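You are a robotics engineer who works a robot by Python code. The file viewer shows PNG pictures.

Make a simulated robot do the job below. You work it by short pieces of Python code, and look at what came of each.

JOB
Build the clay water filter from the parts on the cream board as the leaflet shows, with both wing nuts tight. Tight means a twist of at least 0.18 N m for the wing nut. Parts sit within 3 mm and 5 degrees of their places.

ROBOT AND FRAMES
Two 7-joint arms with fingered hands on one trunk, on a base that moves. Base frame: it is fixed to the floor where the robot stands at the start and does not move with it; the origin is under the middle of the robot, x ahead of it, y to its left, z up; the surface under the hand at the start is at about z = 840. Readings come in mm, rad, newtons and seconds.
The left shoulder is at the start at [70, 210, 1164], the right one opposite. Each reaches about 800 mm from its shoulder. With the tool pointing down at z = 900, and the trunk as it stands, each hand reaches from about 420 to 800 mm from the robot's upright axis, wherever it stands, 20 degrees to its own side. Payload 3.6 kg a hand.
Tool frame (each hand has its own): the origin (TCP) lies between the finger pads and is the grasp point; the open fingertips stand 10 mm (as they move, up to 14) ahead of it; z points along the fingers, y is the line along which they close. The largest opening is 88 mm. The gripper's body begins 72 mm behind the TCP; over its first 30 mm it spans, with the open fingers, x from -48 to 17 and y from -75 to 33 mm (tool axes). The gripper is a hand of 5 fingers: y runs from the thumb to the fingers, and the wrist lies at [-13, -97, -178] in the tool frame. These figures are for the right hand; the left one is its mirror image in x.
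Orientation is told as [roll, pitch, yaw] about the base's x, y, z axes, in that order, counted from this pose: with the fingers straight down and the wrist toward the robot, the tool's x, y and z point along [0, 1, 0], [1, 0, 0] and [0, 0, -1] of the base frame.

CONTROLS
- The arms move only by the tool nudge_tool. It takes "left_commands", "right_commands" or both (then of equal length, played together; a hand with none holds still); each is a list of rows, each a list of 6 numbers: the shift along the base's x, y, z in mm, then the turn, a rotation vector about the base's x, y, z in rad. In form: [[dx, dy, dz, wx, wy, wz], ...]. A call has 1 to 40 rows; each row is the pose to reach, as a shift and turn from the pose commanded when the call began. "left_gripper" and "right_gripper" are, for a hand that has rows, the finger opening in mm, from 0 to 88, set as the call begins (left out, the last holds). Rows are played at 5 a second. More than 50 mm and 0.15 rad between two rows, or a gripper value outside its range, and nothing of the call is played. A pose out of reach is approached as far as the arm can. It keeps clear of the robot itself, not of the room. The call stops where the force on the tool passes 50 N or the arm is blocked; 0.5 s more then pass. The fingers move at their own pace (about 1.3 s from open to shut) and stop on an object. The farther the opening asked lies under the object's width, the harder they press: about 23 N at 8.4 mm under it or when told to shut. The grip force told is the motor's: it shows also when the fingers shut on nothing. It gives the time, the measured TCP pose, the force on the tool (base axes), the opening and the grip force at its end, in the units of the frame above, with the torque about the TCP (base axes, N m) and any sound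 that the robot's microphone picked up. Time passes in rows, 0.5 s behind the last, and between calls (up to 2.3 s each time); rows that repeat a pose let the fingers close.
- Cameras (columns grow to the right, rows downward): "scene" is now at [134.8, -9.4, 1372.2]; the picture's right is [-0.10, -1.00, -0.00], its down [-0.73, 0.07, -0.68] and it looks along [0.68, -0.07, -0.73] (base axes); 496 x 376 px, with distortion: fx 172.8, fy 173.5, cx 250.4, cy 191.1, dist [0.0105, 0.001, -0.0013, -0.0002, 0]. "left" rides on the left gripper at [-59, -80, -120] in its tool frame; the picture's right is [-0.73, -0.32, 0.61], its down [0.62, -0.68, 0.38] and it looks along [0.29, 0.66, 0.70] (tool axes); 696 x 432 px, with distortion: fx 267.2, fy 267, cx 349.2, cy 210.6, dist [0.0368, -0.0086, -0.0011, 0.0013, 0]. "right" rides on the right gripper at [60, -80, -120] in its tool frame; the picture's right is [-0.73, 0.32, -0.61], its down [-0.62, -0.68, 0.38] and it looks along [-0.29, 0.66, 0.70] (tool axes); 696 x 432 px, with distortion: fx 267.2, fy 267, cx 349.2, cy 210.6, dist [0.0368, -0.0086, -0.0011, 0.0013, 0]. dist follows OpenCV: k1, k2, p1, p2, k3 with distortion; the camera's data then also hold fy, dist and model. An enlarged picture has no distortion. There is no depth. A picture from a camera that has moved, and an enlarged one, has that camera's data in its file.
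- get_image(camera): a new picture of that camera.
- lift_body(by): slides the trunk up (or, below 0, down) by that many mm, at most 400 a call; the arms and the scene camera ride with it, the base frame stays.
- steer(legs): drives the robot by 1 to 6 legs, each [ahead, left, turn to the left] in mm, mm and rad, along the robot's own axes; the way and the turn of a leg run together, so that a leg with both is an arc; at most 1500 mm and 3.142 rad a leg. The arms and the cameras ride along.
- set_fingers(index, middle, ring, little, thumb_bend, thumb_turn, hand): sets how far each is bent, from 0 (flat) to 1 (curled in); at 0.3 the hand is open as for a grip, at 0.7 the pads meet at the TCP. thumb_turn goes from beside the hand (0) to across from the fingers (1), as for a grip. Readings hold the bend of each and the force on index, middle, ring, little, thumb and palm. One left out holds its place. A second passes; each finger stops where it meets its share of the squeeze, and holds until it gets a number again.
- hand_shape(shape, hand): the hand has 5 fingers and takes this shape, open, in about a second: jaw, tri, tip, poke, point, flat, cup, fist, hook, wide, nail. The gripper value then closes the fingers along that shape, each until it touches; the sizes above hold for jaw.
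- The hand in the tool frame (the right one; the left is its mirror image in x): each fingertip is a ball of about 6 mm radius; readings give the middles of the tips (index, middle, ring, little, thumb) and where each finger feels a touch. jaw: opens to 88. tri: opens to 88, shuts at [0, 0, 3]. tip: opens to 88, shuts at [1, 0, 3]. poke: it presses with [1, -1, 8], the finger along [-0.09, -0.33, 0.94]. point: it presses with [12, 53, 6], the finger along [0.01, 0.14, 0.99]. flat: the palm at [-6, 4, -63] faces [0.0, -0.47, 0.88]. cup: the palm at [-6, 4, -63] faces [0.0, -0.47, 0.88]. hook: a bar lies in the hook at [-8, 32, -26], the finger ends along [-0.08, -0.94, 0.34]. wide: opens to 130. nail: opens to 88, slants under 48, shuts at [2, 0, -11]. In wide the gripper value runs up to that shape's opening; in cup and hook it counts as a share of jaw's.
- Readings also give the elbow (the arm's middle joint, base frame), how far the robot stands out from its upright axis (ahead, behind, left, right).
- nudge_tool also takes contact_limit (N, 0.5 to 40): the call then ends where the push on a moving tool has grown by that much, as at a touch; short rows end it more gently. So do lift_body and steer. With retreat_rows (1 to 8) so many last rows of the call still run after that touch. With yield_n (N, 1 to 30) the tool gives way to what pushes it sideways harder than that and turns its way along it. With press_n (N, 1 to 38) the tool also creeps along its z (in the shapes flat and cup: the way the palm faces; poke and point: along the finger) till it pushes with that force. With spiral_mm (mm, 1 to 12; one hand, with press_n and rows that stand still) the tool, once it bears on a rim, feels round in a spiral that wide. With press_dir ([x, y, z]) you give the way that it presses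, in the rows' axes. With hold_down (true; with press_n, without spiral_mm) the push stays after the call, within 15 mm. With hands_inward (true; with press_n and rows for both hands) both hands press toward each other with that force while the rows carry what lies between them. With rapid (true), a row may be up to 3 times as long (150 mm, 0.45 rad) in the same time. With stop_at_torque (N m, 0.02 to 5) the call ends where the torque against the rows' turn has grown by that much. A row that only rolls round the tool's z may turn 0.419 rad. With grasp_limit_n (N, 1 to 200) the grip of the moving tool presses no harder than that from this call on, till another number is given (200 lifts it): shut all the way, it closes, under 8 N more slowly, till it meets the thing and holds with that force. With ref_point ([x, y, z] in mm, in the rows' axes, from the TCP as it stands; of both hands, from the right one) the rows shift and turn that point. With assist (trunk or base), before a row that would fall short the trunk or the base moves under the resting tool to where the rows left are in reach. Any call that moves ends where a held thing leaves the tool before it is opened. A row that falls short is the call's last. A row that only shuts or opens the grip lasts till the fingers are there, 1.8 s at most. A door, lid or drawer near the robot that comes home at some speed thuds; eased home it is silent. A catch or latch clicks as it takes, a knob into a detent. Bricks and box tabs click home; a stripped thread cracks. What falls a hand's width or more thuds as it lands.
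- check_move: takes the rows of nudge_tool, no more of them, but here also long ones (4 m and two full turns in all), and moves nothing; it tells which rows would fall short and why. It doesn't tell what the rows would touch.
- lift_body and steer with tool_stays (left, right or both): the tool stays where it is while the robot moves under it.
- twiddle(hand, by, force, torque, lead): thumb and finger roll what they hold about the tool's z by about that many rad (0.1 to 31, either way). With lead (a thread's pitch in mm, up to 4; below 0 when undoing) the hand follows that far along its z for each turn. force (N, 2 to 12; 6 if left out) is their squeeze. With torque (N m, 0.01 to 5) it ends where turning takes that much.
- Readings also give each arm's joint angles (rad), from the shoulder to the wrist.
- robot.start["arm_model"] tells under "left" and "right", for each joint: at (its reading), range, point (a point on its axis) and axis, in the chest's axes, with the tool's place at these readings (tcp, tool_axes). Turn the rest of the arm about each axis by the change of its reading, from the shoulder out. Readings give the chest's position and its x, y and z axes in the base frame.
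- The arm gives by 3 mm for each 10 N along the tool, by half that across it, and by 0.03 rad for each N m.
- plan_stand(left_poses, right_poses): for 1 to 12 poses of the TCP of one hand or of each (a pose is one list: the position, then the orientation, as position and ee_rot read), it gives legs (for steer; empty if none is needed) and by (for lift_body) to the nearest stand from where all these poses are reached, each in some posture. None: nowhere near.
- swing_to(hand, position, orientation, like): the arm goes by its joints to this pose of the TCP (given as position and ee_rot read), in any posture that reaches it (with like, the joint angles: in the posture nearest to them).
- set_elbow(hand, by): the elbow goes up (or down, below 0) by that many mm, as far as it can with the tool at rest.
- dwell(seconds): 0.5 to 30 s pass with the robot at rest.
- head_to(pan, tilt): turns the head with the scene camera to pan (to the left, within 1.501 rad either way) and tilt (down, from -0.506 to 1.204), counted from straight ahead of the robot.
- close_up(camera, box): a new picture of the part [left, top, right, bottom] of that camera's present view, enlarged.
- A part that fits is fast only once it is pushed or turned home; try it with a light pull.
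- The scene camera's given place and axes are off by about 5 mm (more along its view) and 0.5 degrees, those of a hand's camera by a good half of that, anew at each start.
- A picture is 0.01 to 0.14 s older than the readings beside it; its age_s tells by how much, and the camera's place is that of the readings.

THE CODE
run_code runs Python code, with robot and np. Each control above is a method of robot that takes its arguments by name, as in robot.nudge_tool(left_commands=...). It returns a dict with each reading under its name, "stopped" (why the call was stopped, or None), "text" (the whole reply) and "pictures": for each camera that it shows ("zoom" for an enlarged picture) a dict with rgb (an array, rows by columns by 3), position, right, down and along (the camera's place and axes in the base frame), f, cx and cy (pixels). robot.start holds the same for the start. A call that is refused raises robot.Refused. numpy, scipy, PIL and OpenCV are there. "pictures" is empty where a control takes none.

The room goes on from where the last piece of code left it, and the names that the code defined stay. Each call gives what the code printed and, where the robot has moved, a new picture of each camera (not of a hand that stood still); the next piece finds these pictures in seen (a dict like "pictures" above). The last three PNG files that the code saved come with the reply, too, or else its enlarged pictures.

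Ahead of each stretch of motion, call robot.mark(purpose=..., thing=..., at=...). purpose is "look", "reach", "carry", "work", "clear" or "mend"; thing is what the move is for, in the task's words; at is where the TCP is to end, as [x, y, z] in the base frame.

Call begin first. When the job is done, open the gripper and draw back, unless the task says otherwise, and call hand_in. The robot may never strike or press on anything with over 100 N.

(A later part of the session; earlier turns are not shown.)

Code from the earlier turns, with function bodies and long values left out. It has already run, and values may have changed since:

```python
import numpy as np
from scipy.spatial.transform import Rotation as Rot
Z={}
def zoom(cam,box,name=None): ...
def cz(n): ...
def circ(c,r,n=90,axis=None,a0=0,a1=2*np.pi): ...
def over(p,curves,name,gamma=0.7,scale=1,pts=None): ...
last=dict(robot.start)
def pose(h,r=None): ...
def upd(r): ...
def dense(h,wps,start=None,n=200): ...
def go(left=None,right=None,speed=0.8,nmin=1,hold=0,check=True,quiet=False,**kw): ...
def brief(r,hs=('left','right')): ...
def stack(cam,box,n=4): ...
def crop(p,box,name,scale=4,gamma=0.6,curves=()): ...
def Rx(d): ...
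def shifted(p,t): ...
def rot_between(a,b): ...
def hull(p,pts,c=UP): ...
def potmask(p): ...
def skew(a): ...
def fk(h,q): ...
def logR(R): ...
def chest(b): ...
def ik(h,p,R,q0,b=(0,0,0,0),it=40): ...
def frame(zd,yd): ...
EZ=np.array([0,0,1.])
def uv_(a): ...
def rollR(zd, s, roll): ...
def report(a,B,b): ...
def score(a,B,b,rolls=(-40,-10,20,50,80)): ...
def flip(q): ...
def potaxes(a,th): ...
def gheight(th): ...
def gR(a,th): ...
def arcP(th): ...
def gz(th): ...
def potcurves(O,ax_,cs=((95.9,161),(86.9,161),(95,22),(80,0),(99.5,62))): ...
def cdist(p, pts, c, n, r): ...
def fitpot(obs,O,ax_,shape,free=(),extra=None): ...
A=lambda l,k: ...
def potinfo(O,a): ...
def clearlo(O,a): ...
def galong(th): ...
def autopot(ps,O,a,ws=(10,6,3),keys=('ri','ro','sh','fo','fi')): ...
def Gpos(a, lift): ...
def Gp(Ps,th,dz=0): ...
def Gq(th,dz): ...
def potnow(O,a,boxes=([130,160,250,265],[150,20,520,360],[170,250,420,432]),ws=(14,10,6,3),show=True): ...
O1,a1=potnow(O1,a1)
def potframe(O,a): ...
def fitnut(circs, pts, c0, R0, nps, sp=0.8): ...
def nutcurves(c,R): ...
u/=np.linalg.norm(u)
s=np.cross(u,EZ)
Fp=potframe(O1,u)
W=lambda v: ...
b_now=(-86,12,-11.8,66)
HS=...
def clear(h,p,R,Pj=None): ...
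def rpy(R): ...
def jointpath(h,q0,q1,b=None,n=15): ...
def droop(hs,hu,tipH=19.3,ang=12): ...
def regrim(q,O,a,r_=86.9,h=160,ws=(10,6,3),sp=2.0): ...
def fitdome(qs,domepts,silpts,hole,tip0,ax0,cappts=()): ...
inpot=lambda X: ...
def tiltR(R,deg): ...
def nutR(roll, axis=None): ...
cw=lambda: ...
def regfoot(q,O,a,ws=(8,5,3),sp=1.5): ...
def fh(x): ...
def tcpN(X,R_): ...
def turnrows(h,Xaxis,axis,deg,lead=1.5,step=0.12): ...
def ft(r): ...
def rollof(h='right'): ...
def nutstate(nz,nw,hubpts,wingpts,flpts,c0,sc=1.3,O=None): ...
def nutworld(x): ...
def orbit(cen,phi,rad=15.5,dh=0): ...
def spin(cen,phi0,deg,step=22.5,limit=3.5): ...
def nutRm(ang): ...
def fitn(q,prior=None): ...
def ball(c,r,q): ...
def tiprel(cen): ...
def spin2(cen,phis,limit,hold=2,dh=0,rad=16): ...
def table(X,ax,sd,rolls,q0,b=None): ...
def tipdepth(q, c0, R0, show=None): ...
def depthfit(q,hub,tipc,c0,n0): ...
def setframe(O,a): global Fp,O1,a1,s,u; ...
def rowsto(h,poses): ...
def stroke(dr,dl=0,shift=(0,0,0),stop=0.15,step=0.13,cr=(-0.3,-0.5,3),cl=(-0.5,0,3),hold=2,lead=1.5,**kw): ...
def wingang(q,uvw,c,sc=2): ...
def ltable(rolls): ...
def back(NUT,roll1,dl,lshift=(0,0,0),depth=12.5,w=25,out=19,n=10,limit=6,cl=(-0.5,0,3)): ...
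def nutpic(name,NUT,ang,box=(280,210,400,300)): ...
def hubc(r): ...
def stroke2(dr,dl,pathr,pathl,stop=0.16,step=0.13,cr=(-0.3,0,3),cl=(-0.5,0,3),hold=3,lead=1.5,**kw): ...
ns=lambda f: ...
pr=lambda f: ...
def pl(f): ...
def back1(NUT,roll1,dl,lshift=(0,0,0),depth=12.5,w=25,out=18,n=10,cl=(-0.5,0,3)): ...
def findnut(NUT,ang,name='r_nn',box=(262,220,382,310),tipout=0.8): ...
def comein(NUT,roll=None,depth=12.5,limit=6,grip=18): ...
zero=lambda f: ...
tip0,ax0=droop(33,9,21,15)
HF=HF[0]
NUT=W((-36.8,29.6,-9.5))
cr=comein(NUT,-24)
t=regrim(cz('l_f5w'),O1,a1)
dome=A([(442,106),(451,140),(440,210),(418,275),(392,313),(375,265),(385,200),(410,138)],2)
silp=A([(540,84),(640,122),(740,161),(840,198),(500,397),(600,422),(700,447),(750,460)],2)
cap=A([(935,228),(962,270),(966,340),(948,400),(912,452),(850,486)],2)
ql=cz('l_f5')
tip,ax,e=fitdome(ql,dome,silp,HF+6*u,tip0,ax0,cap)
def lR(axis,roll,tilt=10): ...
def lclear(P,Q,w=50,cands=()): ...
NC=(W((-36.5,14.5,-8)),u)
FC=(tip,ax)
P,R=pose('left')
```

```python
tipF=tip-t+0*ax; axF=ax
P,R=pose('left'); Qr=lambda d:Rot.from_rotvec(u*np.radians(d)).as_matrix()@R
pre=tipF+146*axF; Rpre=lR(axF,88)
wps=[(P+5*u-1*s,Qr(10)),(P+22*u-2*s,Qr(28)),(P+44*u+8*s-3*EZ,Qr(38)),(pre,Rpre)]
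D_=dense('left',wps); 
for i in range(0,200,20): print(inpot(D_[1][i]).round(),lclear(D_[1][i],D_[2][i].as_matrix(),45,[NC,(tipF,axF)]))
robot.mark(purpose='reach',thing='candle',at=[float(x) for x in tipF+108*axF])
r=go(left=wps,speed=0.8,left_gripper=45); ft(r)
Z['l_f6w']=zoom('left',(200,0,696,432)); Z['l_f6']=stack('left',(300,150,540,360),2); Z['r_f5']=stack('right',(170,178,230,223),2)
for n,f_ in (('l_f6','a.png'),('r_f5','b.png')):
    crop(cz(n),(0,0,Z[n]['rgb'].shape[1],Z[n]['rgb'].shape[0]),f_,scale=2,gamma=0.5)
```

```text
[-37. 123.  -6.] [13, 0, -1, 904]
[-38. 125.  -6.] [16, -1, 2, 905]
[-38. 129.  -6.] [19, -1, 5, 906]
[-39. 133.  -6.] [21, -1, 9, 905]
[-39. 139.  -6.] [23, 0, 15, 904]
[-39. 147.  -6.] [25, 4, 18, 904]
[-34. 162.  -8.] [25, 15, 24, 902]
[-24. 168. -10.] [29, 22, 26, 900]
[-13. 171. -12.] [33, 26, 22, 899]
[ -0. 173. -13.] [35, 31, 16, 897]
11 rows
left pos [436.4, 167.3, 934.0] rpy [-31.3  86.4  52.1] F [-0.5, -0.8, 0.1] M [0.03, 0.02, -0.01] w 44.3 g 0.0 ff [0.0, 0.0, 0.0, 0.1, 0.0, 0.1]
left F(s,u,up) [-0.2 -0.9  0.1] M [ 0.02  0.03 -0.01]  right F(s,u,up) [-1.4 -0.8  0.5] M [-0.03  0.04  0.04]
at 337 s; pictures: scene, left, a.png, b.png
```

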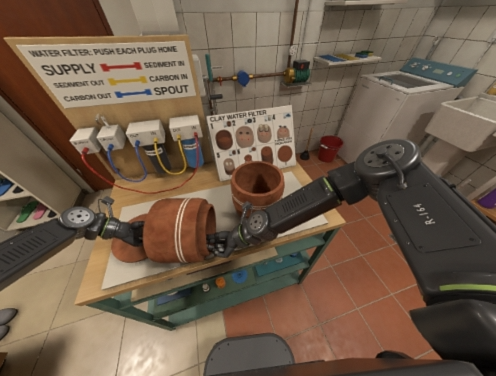

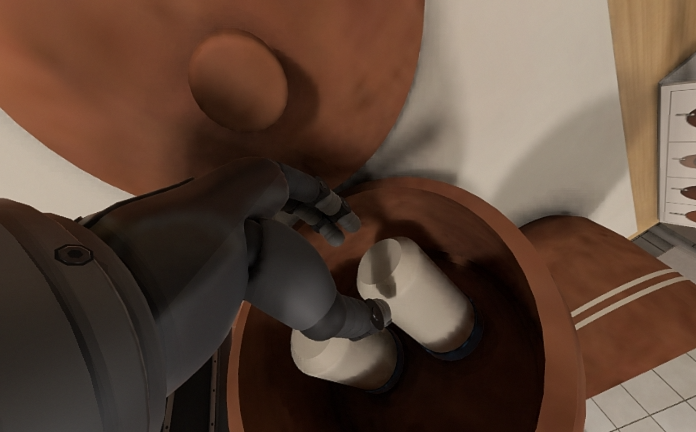

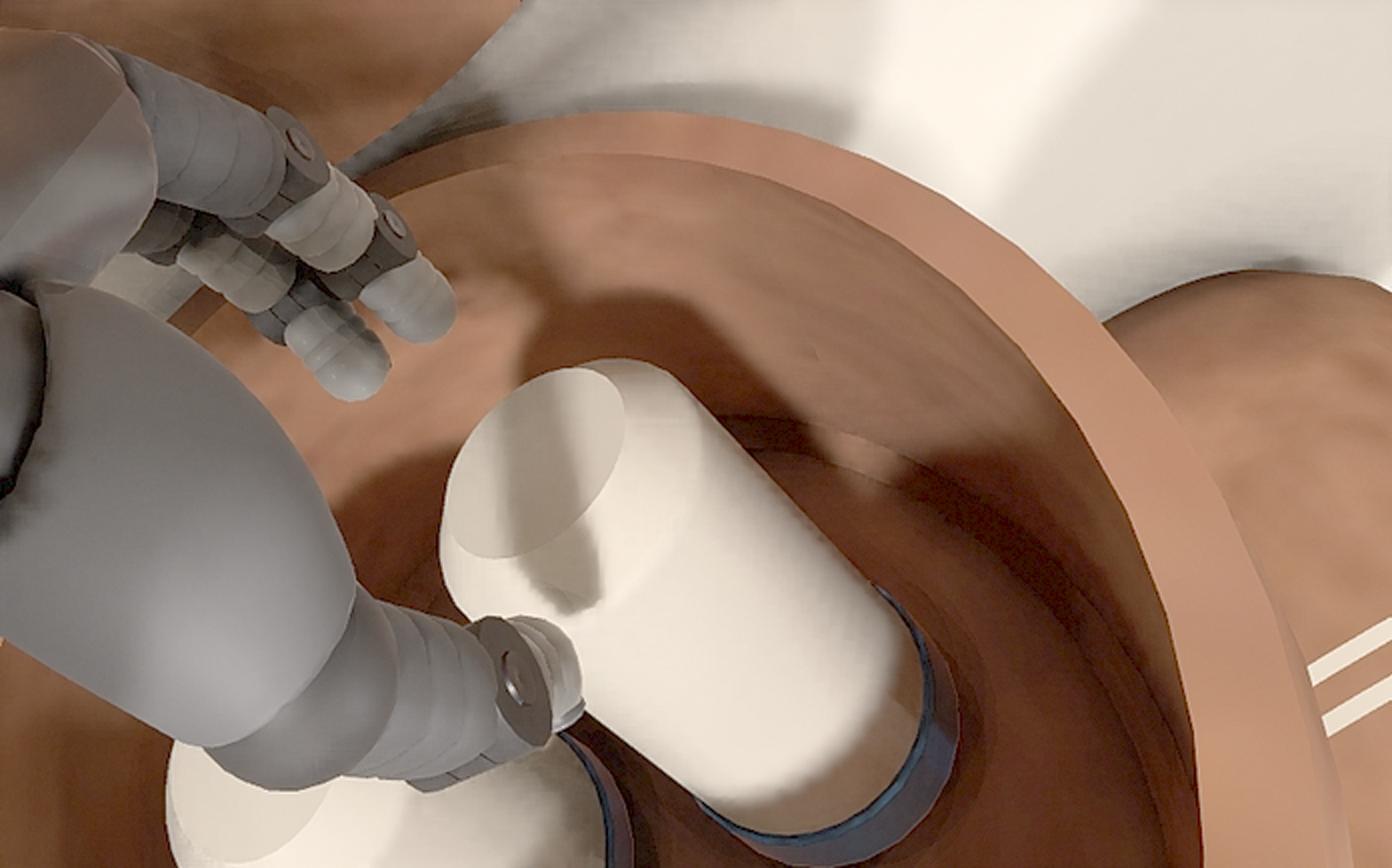

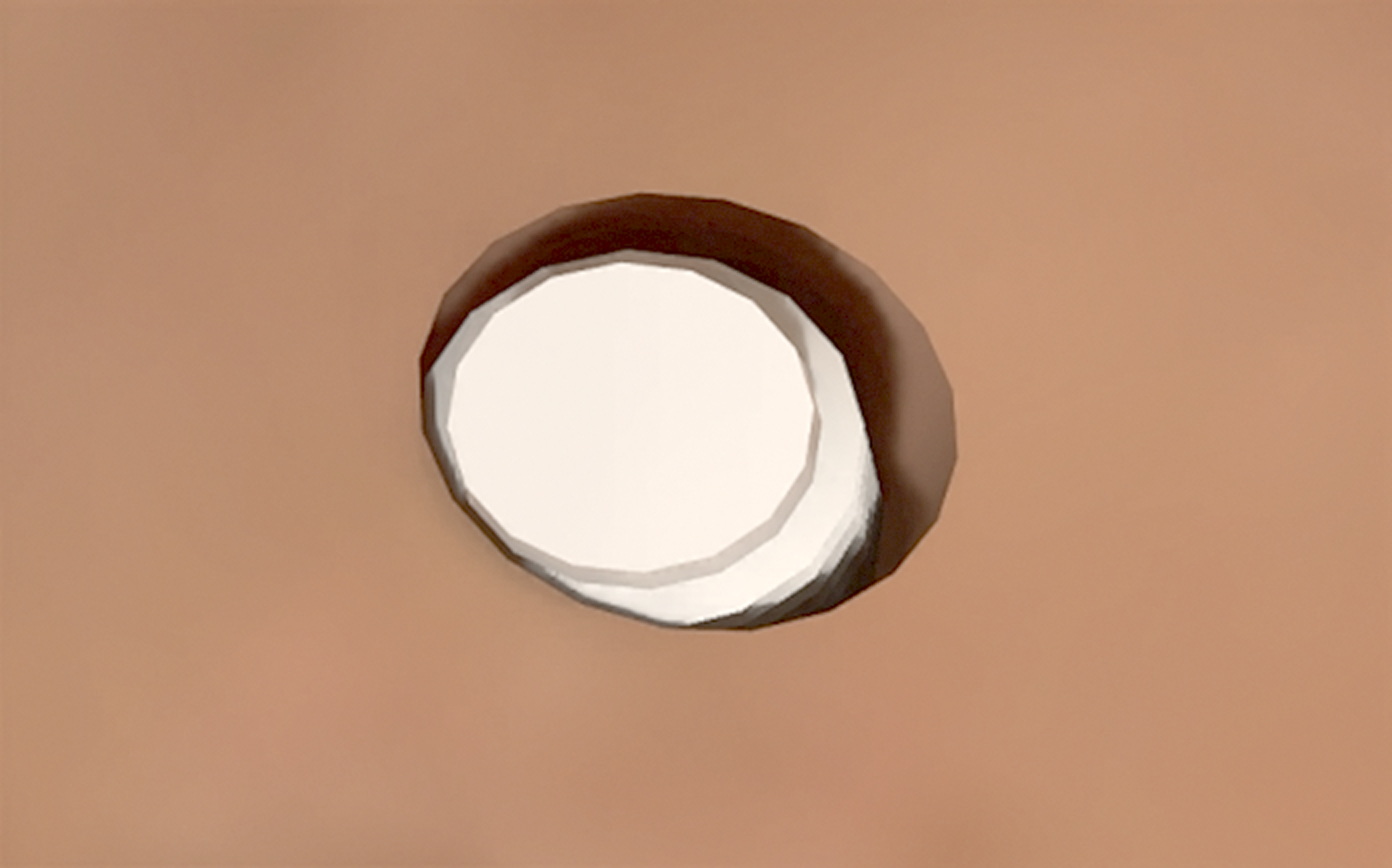

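```python
O2,a2=potnow(O1,a1,boxes=([120,165,240,275],[200,150,620,432],[0,60,420,432]),ws=(8,5,3),show=False); print(inpot(O2))
t=regrim(cz('l_f6w'),O1,a1); print(t@Fp)
dome=A([(575,367),(612,382),(625,425),(605,480),(565,528),(505,557),(465,552),(447,515),(458,460),(510,393)],2)
silp=A([(700,398),(760,462),(820,525),(865,573),(600,722),(650,762),(695,797)],2)
cap=A([(945,665),(958,720),(950,780),(915,830),(860,862)],2)
for tt in (t,):
    ql=shifted(cz('l_f6'),tt); tip,ax,e=fitdome(ql,dome,silp,HF+6*u,W((35,27,6)),Fp@np.array([-.12,.953,-.277]),cap); print(inpot(tip),inpot(tip+125*ax),ax@Fp,e)
print('hand',inpot(pose('left')[0]))
crop(ql,(0,0,ql['rgb'].shape[1],ql['rgb'].shape[0]),'a.png',scale=2,gamma=0.55,curves=[circ(tip+125*ax,17.8,30,ax),circ(tip+115*ax,25,40,ax),circ(tip+30.5*ax,27,40,ax),circ(O1+160*a1,86.9,90,a1)])
```

```text
0.67 tilt 91.1 a 16.6 low 848.4 O [371.864   5.963 950.468]
[-0.017  0.019 -0.173]
[ 3.152 -0.605 -0.064]
[37.734 30.353  9.023] [ 24.101 149.136 -27.445] [-0.109  0.95  -0.292] 1.43
hand [ 15.508 173.09  -16.641]
at 337 s; pictures: a.png
```

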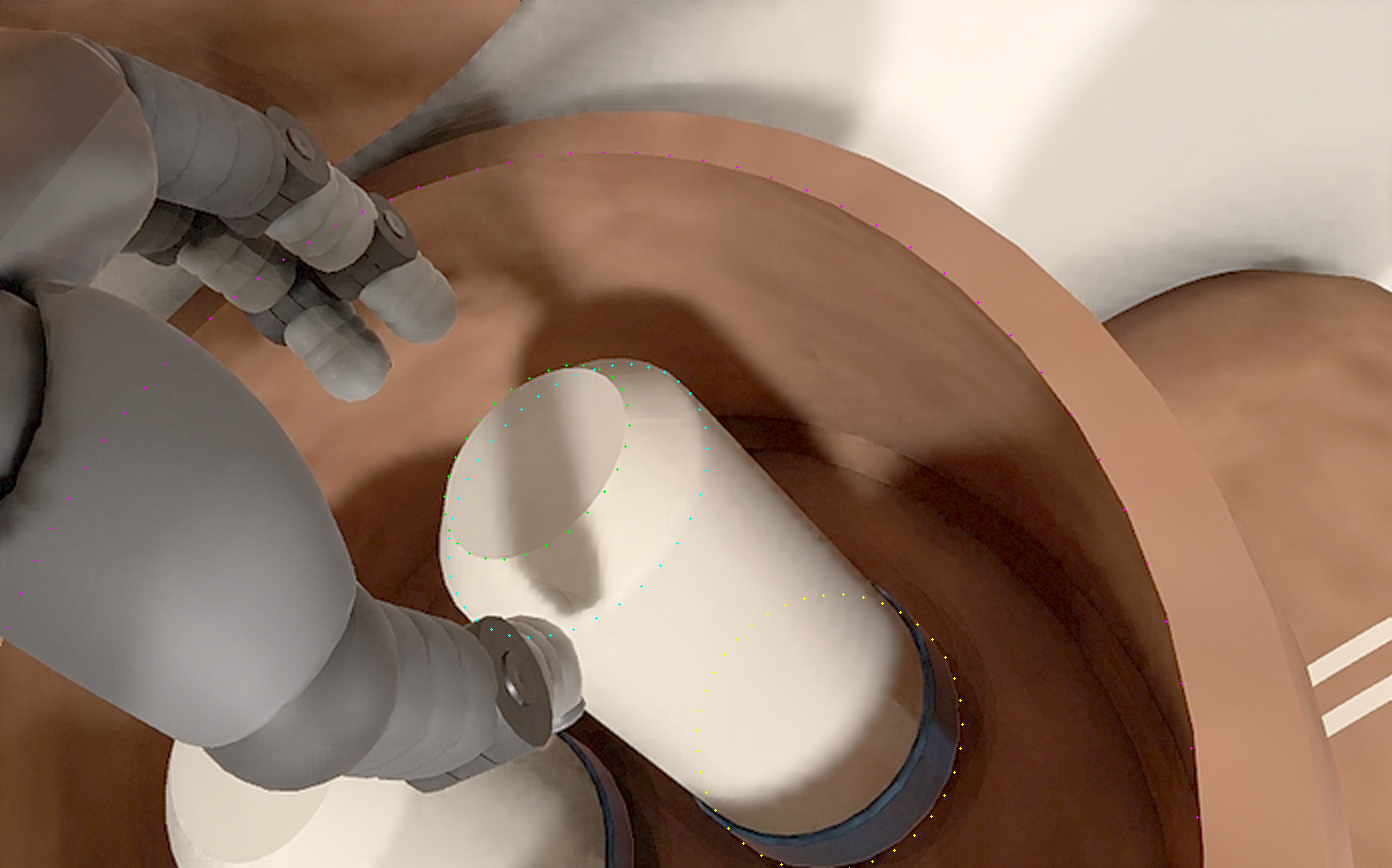

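```python
tipF=tip-t; axF=ax; Rg=lR(axF,88)
print(lclear(tipF+108*axF,Rg,58,[NC,(tipF,axF)]), lclear(tipF+135*axF,Rg,58,[NC,(tipF,axF)]))
robot.mark(purpose='reach',thing='candle',at=[float(x) for x in tipF+108*axF])
r=go(left=[(tipF+138*axF,Rg),(tipF+107*axF,Rg)],speed=0.5,left_gripper=58,contact_limit=4); ft(r)
if not r['stopped']:
    r=upd(robot.nudge_tool(left_commands=[[0]*6]*2,left_gripper=0,grasp_limit_n=23)); brief(r,['left']); ft(r)
Z['l_f7']=stack('left',(290,170,530,380),2); Z['r_f6']=stack('right',(170,178,230,223),2)
for n,f_ in (('l_f7','a.png'),('r_f6','b.png')):
    crop(cz(n),(0,0,Z[n]['rgb'].shape[1],Z[n]['rgb'].shape[0]),f_,scale=2,gamma=0.5)
```

```text
[10, 31, 6, 881] [5, 35, 7, 873]
6 rows
STOPPED: stopped in row 3 (left hand): the force on the tool changed by as much as was asked; the commanded pose now lies on the row's line, as far along as the tool got
left pos [435.8, 166.4, 928.8] rpy [-60.6  88.1  22.4] F [-1.0, -0.9, 1.6] M [0.03, 0.03, 0.04] w 57.6 g 0.0 ff [0.0, 1.8, 0.0, 0.1, 0.0, 0.0]
  | left_touch: [-, [6.4, 56.6, -32.6], -, -, -]
left F(s,u,up) [-0.7 -1.1  1.6] M [0.02 0.04 0.04]  right F(s,u,up) [-0.9  0.8  0.2] M [-0.13 -0.03  0.02]
at 338 s; pictures: scene, left, a.png, b.png
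```

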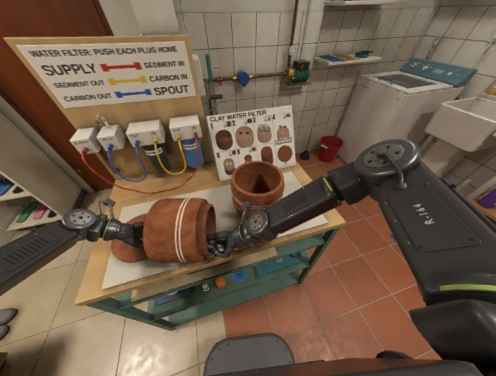

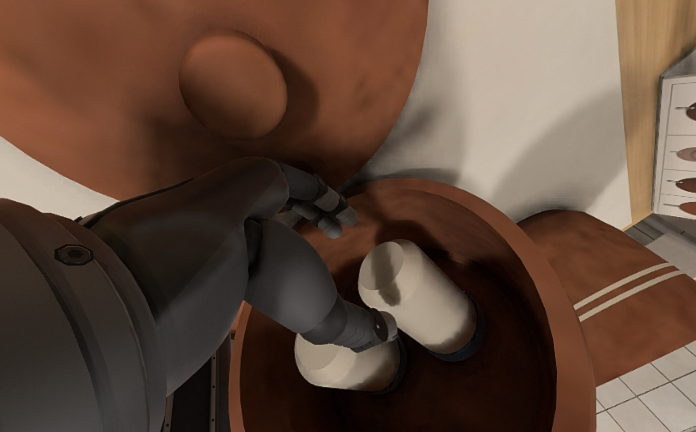

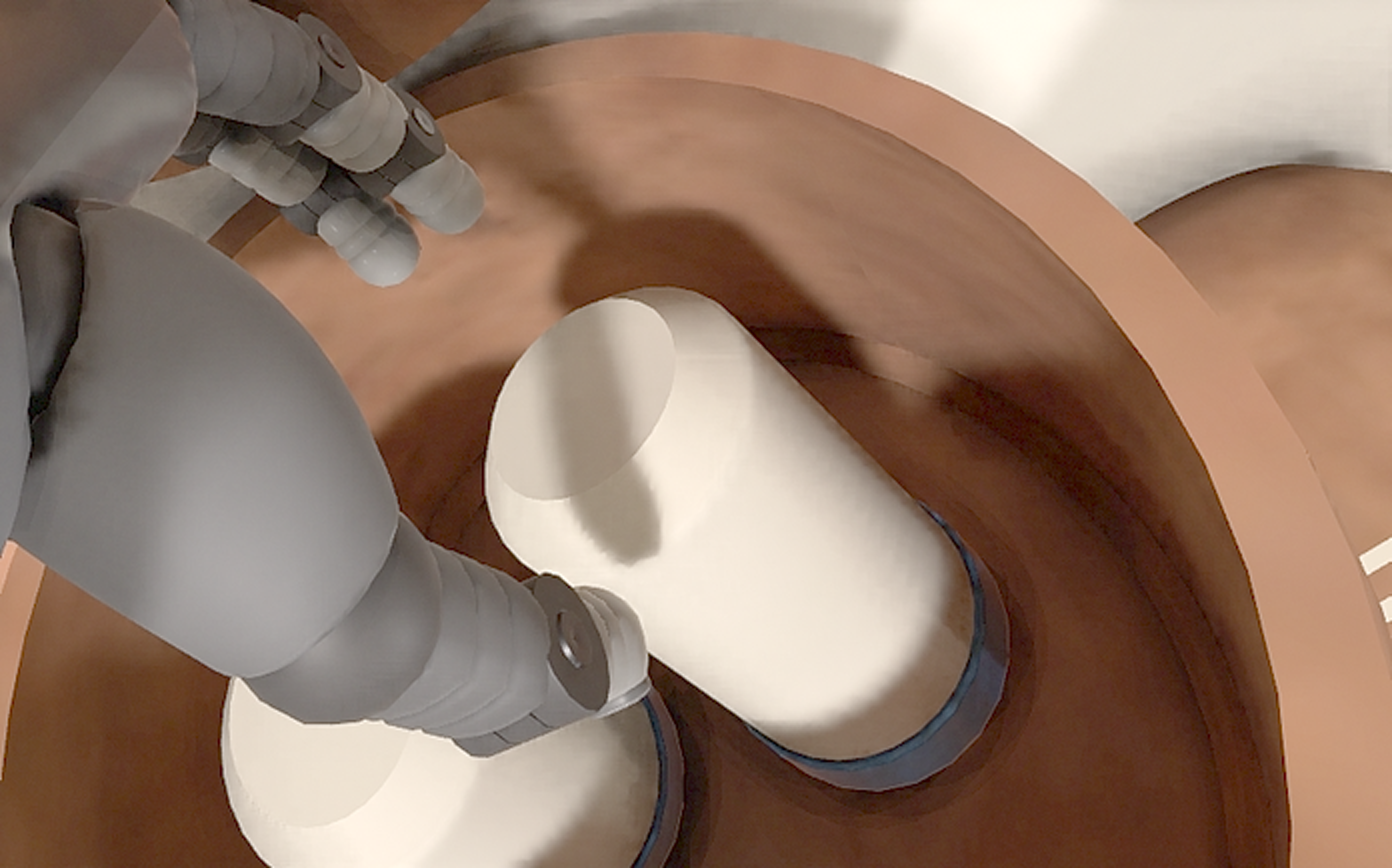

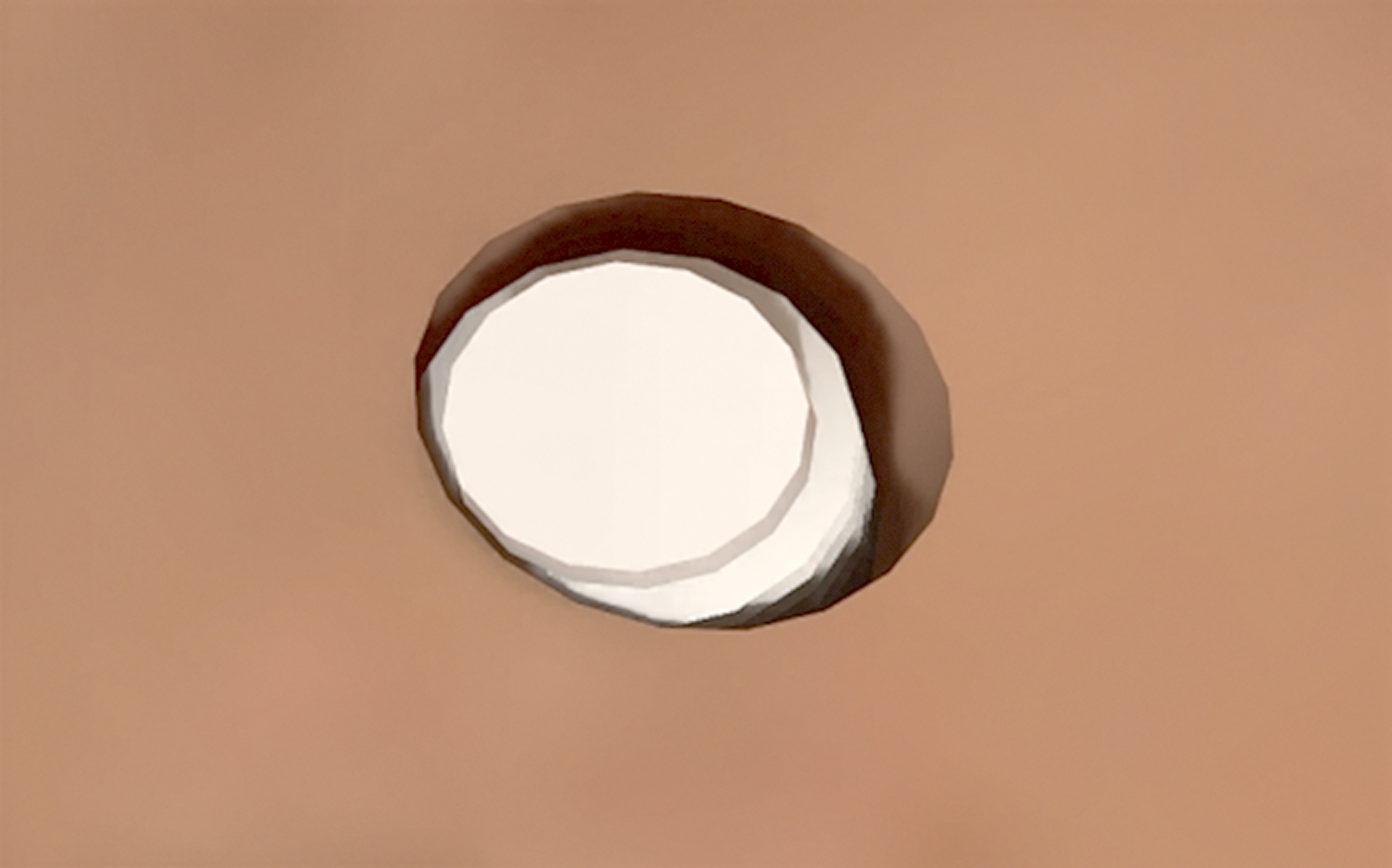

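```python
P,R=pose('left'); K=np.array([6.4,56.6,-32.6]); print('knuckle',P+R@K,inpot(P+R@K),'z axis',R[:,2]@Fp)
Rg=lR(axF,88,tilt=21); G=tipF+107*axF; print(Rg[:,2]@Fp,inpot(G))
K2=np.array([6.4,54.8,-32.6])
wps=[(W((20,158,-21.5)),Rg),(W((22,145,-22.5)),Rg),(G,Rg)]
for p_,Q in wps: print((p_+Q@K2).round(),inpot(p_+Q@K2).round(),lclear(p_,Q,54,[NC,(tipF,axF)]))
def ltab2(P0,R0,rolls,r0,q0):
    q=np.array(q0)
    for r_ in rolls:
        Q=Rot.from_rotvec(u*np.radians(r_-r0)).as_matrix()@R0; q,err,mg,j,Pj=ik('left',P0,Q,q,b_now)
        k=inpot(P0+Q@np.array([6.4,48,-32.6])); print(r_,round(err,1),round(mg,2),j,lclear(P0,Q,38,[NC]),'knuckle rad',np.hypot(k[0],k[2]).round(),k[1].round(),q.round(2))
ltab2(W((37,121.5,6)),lR(u,88,21),[100,88,70,55,40,25],88,last['left_joint angles'])
```

```text
knuckle [435.171 200.263 872.584] [  4.871 204.313 -78.056] z axis [ 0.169 -0.986 -0.017]
[ 0.127 -0.989 -0.07 ] [ 22.912 132.636 -22.129]
[438. 188. 877.] [ 11. 194. -74.] [15, 33, 10, 885]
[436. 175. 876.] [ 13. 181. -75.] [13, 30, 5, 884]
[433. 163. 876.] [ 14. 168. -75.] [13, 30, 1, 884]
100 0.0 0.29 5 [5, 27, 921] knuckle rad 36.0 169.0 [ 1.65  0.92 -2.08  1.47  2.32 -1.12  1.76]
88 0.0 0.47 5 [10, 26, 921] knuckle rad 42.0 169.0 [ 1.59  1.04 -1.98  1.62  2.15 -0.95  1.77]
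70 0.0 0.66 2 [19, 28, 921] knuckle rad 50.0 169.0 [ 1.49  1.17 -1.9   1.8   1.93 -0.66  1.74]
55 0.0 0.61 3 [19, 32, 922] knuckle rad 56.0 169.0 [ 1.38  1.25 -1.86  1.9   1.75 -0.39  1.7 ]
40 0.0 0.57 3 [16, 26, 919] knuckle rad 62.0 169.0 [ 1.26  1.29 -1.84  1.94  1.49 -0.1   1.75]
25 0.0 0.59 3 [14, 17, 916] knuckle rad 66.0 169.0 [ 0.91  1.29 -1.56  1.92  1.51  0.14  1.47]
at 338 s; pictures: none, as the robot has not moved
```

```python
robot.mark(purpose='reach',thing='candle',at=[float(x) for x in G])
r=go(left=[(P+1.5*EZ-3*u,Rot.from_rotvec(0.5*logR(Rg@R.T)).as_matrix()@R)]+wps,speed=0.4,left_gripper=54,contact_limit=4); ft(r)
if not r['stopped']:
    r=upd(robot.nudge_tool(left_commands=[[0]*6]*2,left_gripper=0,grasp_limit_n=23)); brief(r,['left']); ft(r)
Z['l_f7']=stack('left',(290,170,530,380),2); Z['r_f6']=stack('right',(170,178,230,223),2)
for n,f_ in (('l_f7','a.png'),('r_f6','b.png')):
    crop(cz(n),(0,0,Z[n]['rgb'].shape[1],Z[n]['rgb'].shape[0]),f_,scale=2,gamma=0.5)
```

```text
4 rows
left pos [432.4, 128.0, 927.1] rpy [-26.   85.2  54.5] F [-0.5, 0.8, -0.6] M [0.02, 0.0, -0.02] w 56.0 g 0.1 ff [0.0, 0.3, 0.0, 0.0, 0.0, 0.0]
  | left_touch: [-, [5.8, 27.5, 5.1], -, -, -]
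left F(s,u,up) [-0.7  0.6 -0.6] M [ 0.02  0.01 -0.02]  right F(s,u,up) [ 1.6 -0.5  0.2] M [-0.04 -0.02  0.01]  
left pos [432.1, 127.8, 927.7] rpy [-26.4  85.3  54.1] F [0.1, 0.9, 0.8] M [0.0, -0.02, 0.0] w 41.3 g 22.9 ff [10.3, 11.7, 0.0, 0.0, 20.6, 0.0]
  | left_touch: [[-5.8, 26.6, 5.2], [7.6, 27.1, 4.6], -, -, [0.0, -25.5, 4.2]]
left F(s,u,up) [-0.2  0.9  0.8] M [ 0.01 -0.02  0.  ]  right F(s,u,up) [-0.1 -2.2 -0.6] M [-0.08  0.05  0.04]
at 342 s; pictures: scene, left, a.png, b.png
```

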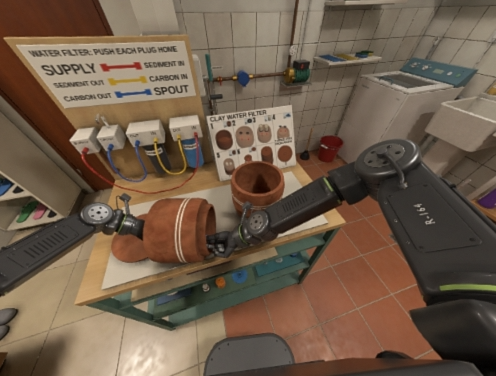

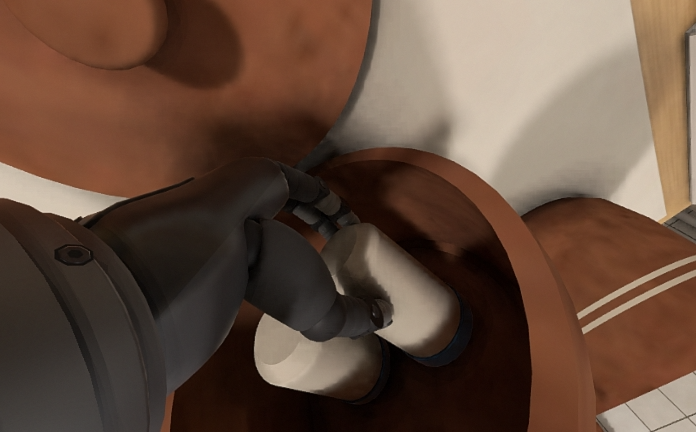

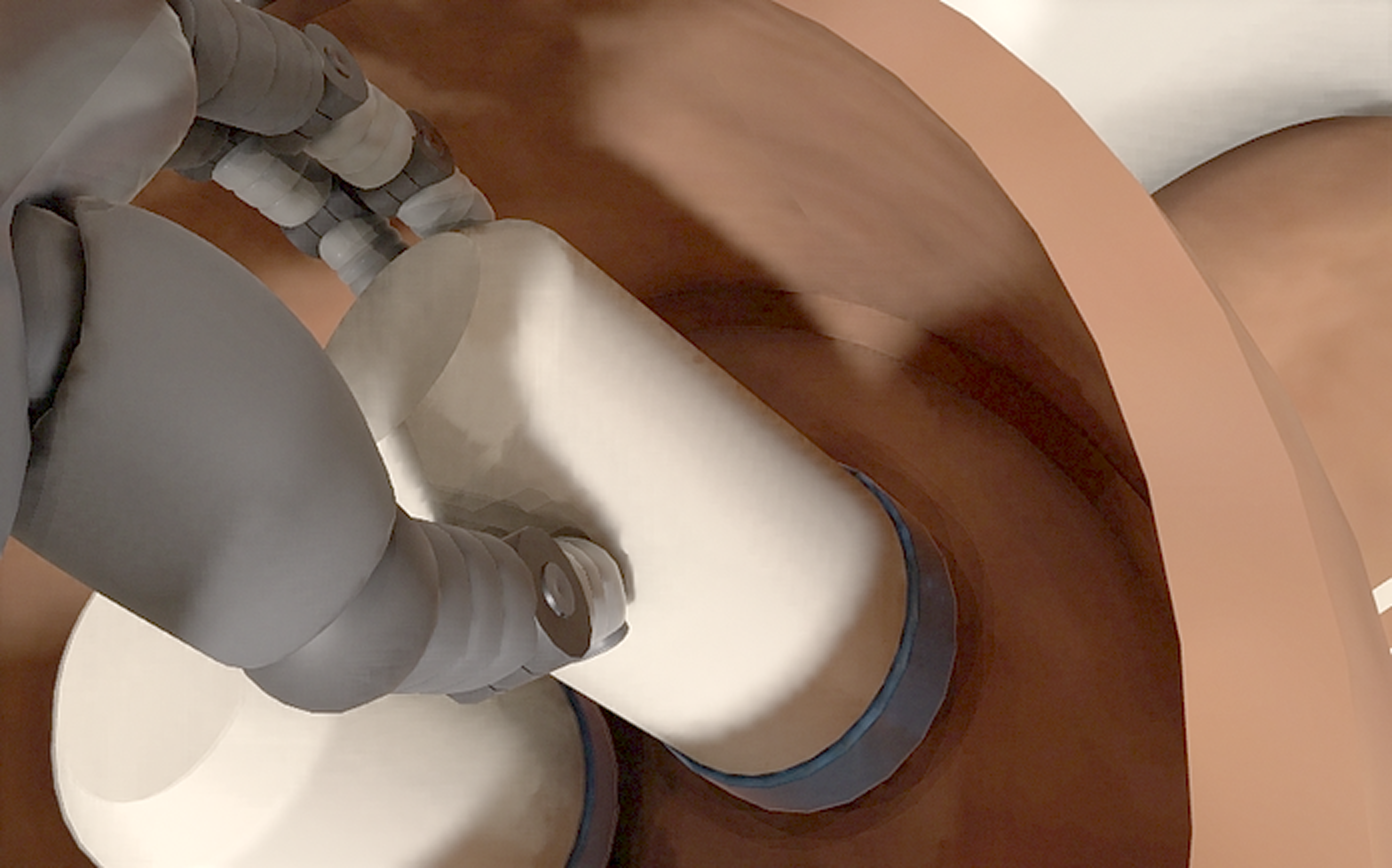

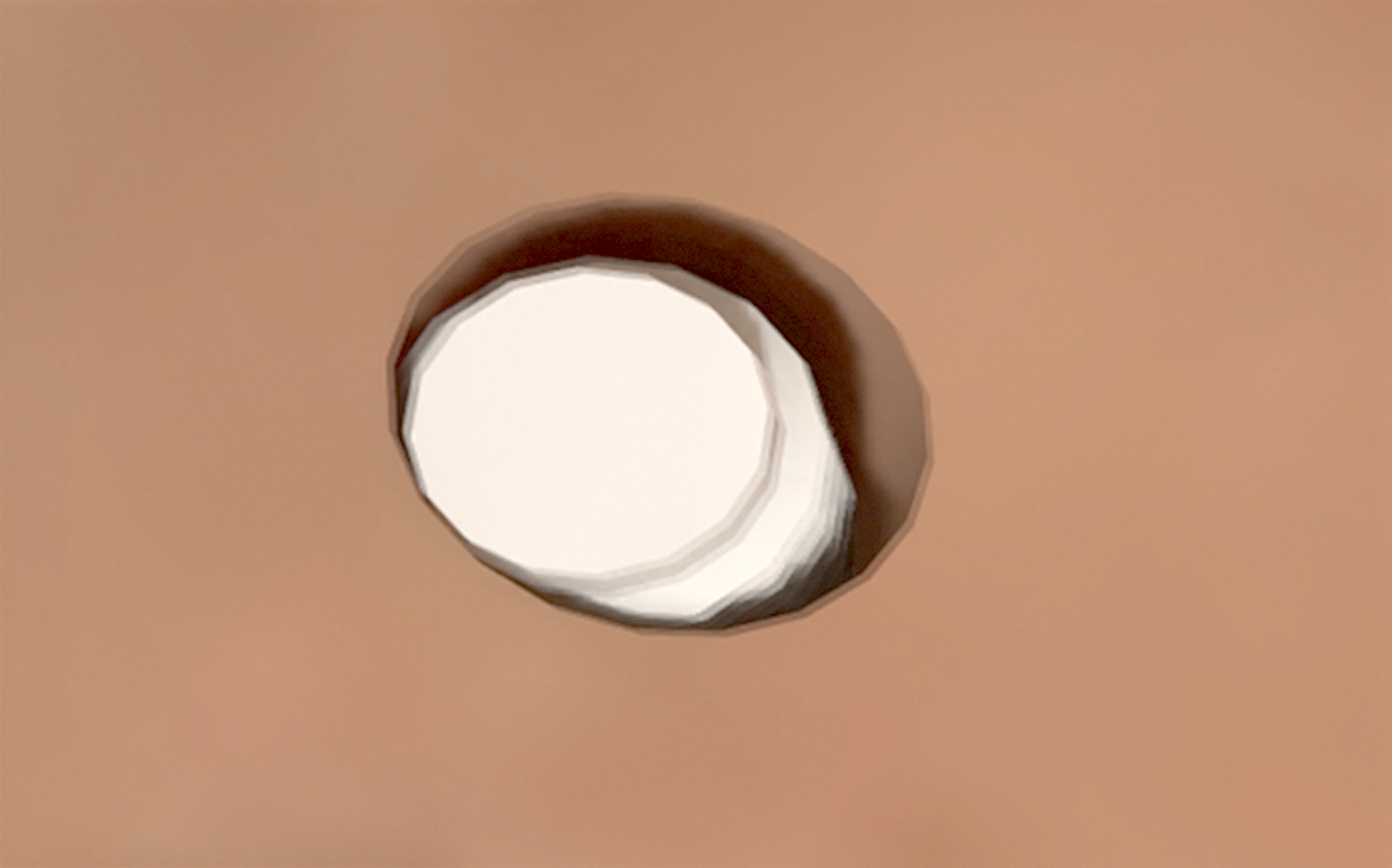

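```python
dome=A([(445,232),(474,245),(480,280),(465,330),(425,395),(385,440),(330,340),(385,265)],2)
silp=A([(580,250),(680,333),(760,400),(830,458),(560,682),(610,712),(660,742)],2)
cap=A([(935,540),(956,595),(952,660),(925,725),(875,785),(810,812)],2)
ql=cz('l_f7'); tip,ax,e=fitdome(ql,dome,silp,tipF+6*axF,tipF,axF,cap); print(inpot(tip),inpot(tip+125*ax),ax@Fp,e,'was',inpot(tipF),axF@Fp)
P,R=pose('left'); print('axis in tool',R.T@ax,'centre',R.T@(tip+107*ax-P))
```

```text
[34.039 30.587  8.963] [ 15.811 148.745 -27.524] [-0.146  0.945 -0.292] 1.26 was [34.581 30.958  9.087] [-0.109  0.95  -0.292]
axis in tool [ 0.038  0.36  -0.932] centre [ 4.51  -0.96   1.673]
at 342 s; pictures: none, as the robot has not moved
```

```python
Hc=W((36.3,35.5,6.2)); Cg=P+R@np.array([0.6,0,3]); axn=(Cg-Hc)/np.linalg.norm(Cg-Hc); print(inpot(Cg),axn@Fp,R.T@axn)
rv=logR(rot_between(axn,a1)); ps=[]
for f,d in ((.1,0.5),(.28,1.2),(.48,2),(.68,3),(.86,4.5),(.97,6.5),(1,9),(1,12),(1,14.5),(1,16.5),(1,18),(1,19.5),(1,21)):
    Q=Rot.from_rotvec(rv*f).as_matrix(); ps.append((Hc+Q@(P-Hc)-d*(Q@axn),Q@R))
robot.mark(purpose='work',thing='candle',at=[float(x) for x in ps[-3][0]])
r=upd(robot.nudge_tool(left_commands=rowsto('left',ps),contact_limit=5)); brief(r); ft(r); print(inpot(pose('left')[0]),rollof('left'))
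Z['l_f8']=stack('left',(290,170,530,380),2); Z['r_f7']=stack('right',(165,175,245,235),2)
for n,f_ in (('l_f8','a.png'),('r_f7','b.png')):
    crop(cz(n),(0,0,Z[n]['rgb'].shape[1],Z[n]['rgb'].shape[0]),f_,scale=2,gamma=0.5)
```

```text
[ 22.506 130.975 -23.182] [-0.137  0.947 -0.291] [ 0.029  0.36  -0.933]
left pos [441.7, 109.4, 957.8] rpy [-8.3 69.4 63.9] F [1.0, 3.0, -1.4] M [0.06, -0.01, 0.0] w 40.1 g 23.3 ff [9.7, 13.0, 0.0, 0.0, 19.7, 0.0]
right pos [339.4, 32.8, 941.8] rpy [-83.   87.9 169.9] F [0.0, -0.8, -0.5] M [-0.05, 0.01, 0.02] w 8.4 g 12.8 ff [12.2, 11.3, 0.0, 0.0, 12.0, 0.0]
  | left_touch: [[-5.6, 26.0, 5.6], [7.1, 26.6, 3.7], -, -, [1.8, -25.8, 3.1]] / right_touch: [[6.1, 8.7, 6.3], [-4.5, 6.3, 6.5], -, -, [-1.1, -8.3, 2.2]]
left F(s,u,up) [ 0.1  3.2 -1.4] M [0.06 0.01 0.  ]  right F(s,u,up) [ 0.2 -0.8 -0.5] M [-0.05 -0.    0.02]  
[ 37.2   119.145   7.159] 86.48034927888345
at 345 s; pictures: scene, left, a.png, b.png
```

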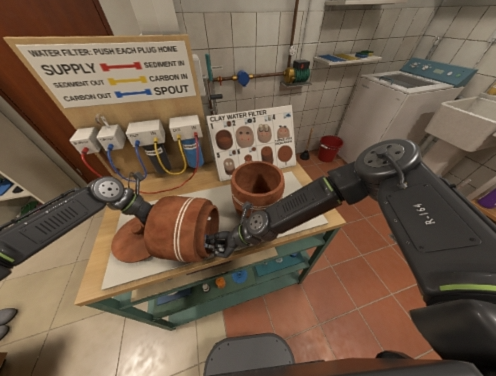

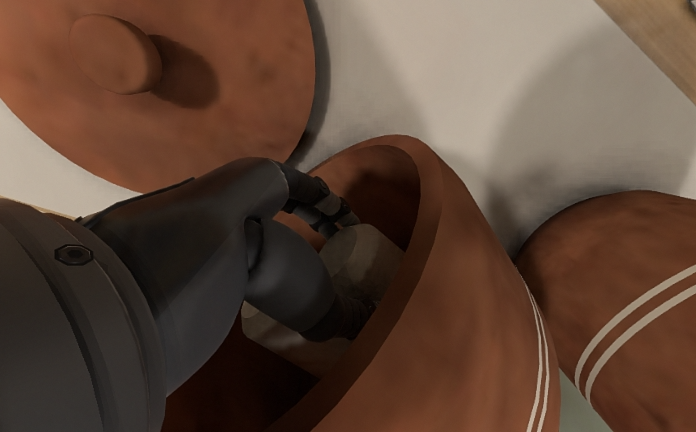

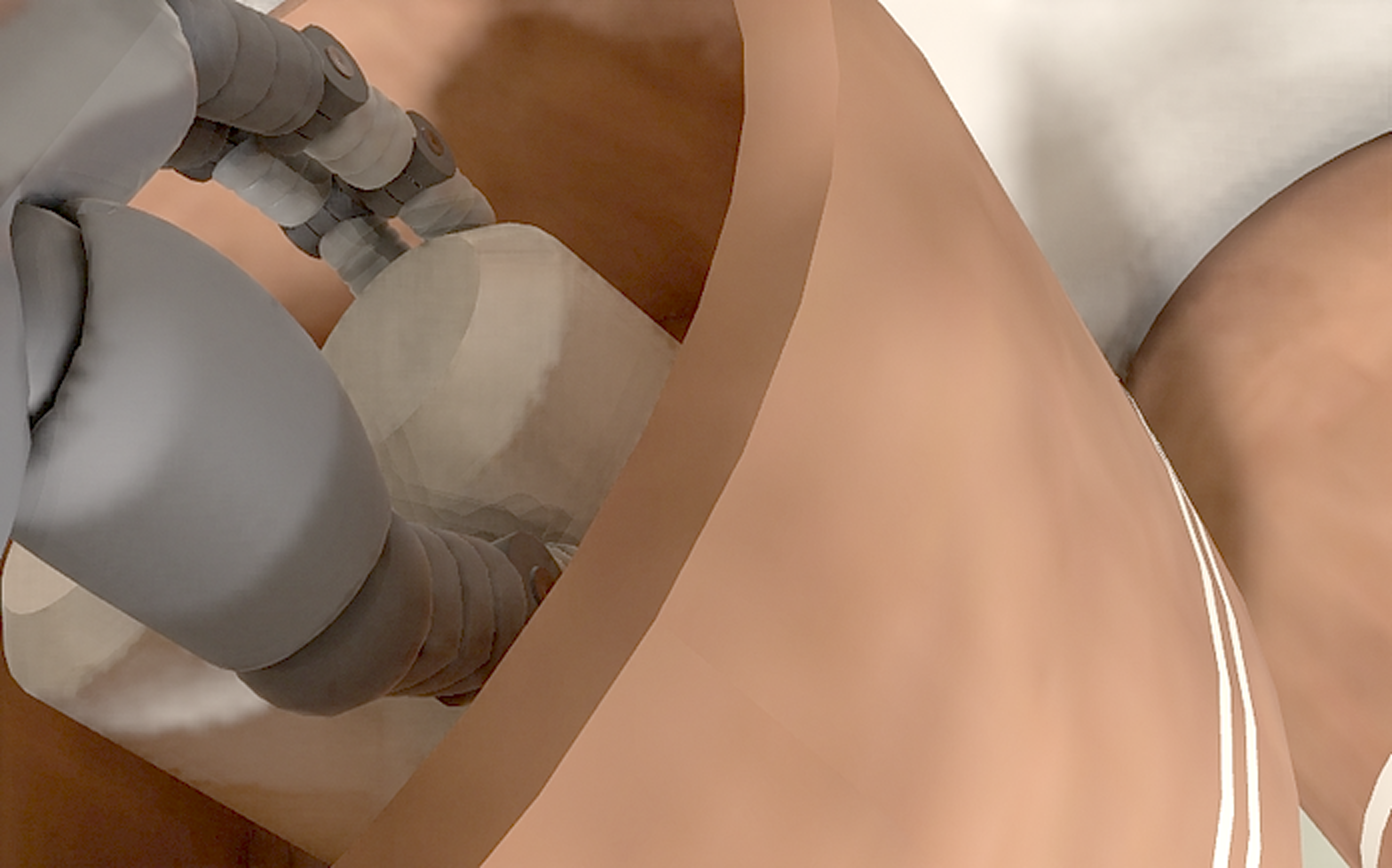

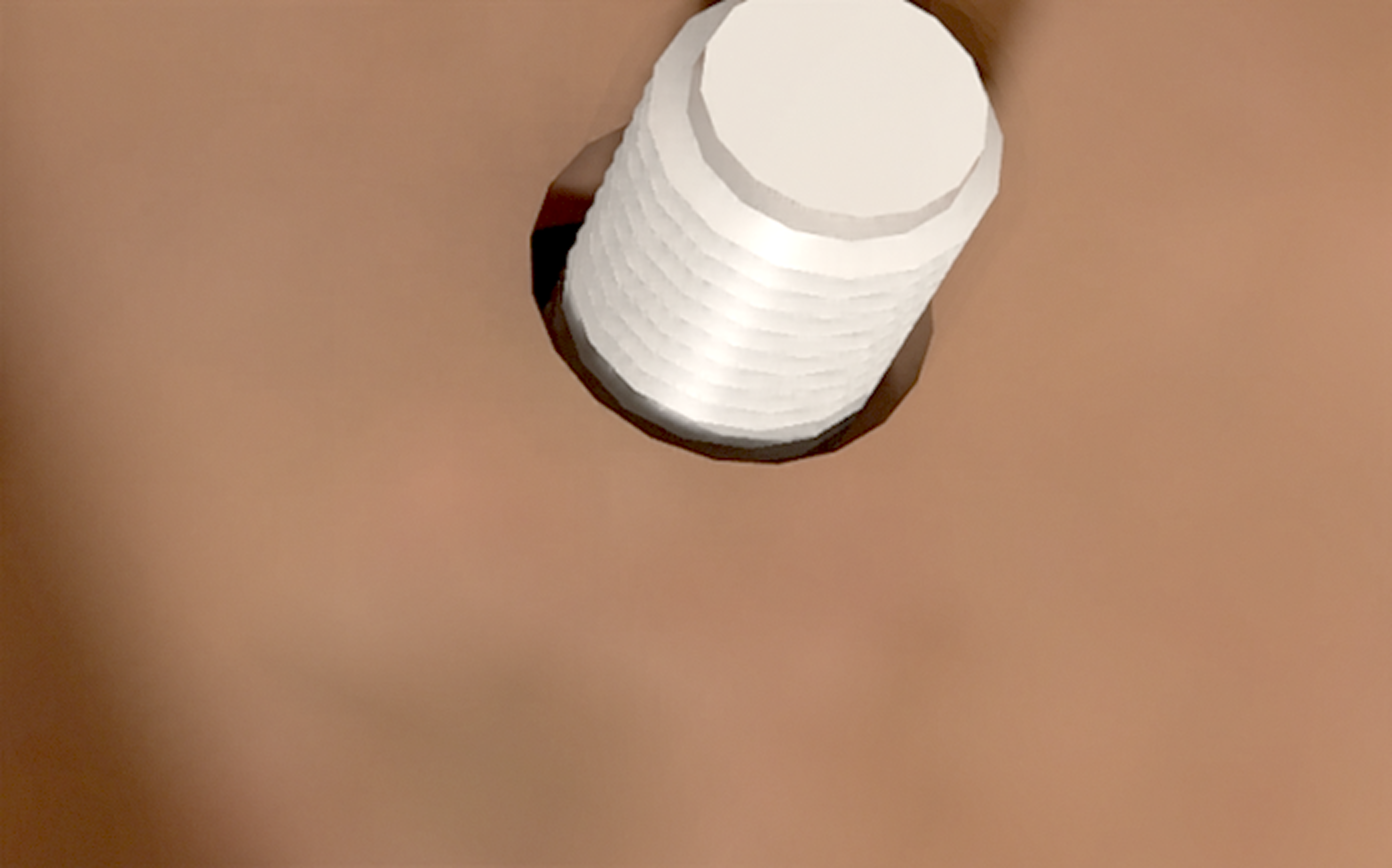

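```python
O2,a2=potnow(O1,a1,boxes=([120,165,240,275],[200,120,560,432],[0,60,420,432]),ws=(12,8,5,3),show=False); print(inpot(O2))
Z['r_f8']=stack('right',(170,160,250,220),3); crop(cz('r_f8'),(0,0,696,434),'a.png',scale=2,gamma=0.6)
p=zoom('scene',[270,200,330,240],'s_nr'); over(cz('s_nr'),[circ(np.array([368.5,-332.7,863.8]),9,16),circ(np.array([368.5,-332.7,851.8]),12,16)],'b.png',scale=2)
```

```text
0.65 tilt 91.4 a 21.6 low 847.4 O [366.841   3.049 950.204]
[-3.993 -4.214 -0.437]
at 345 s; pictures: a.png, b.png
```

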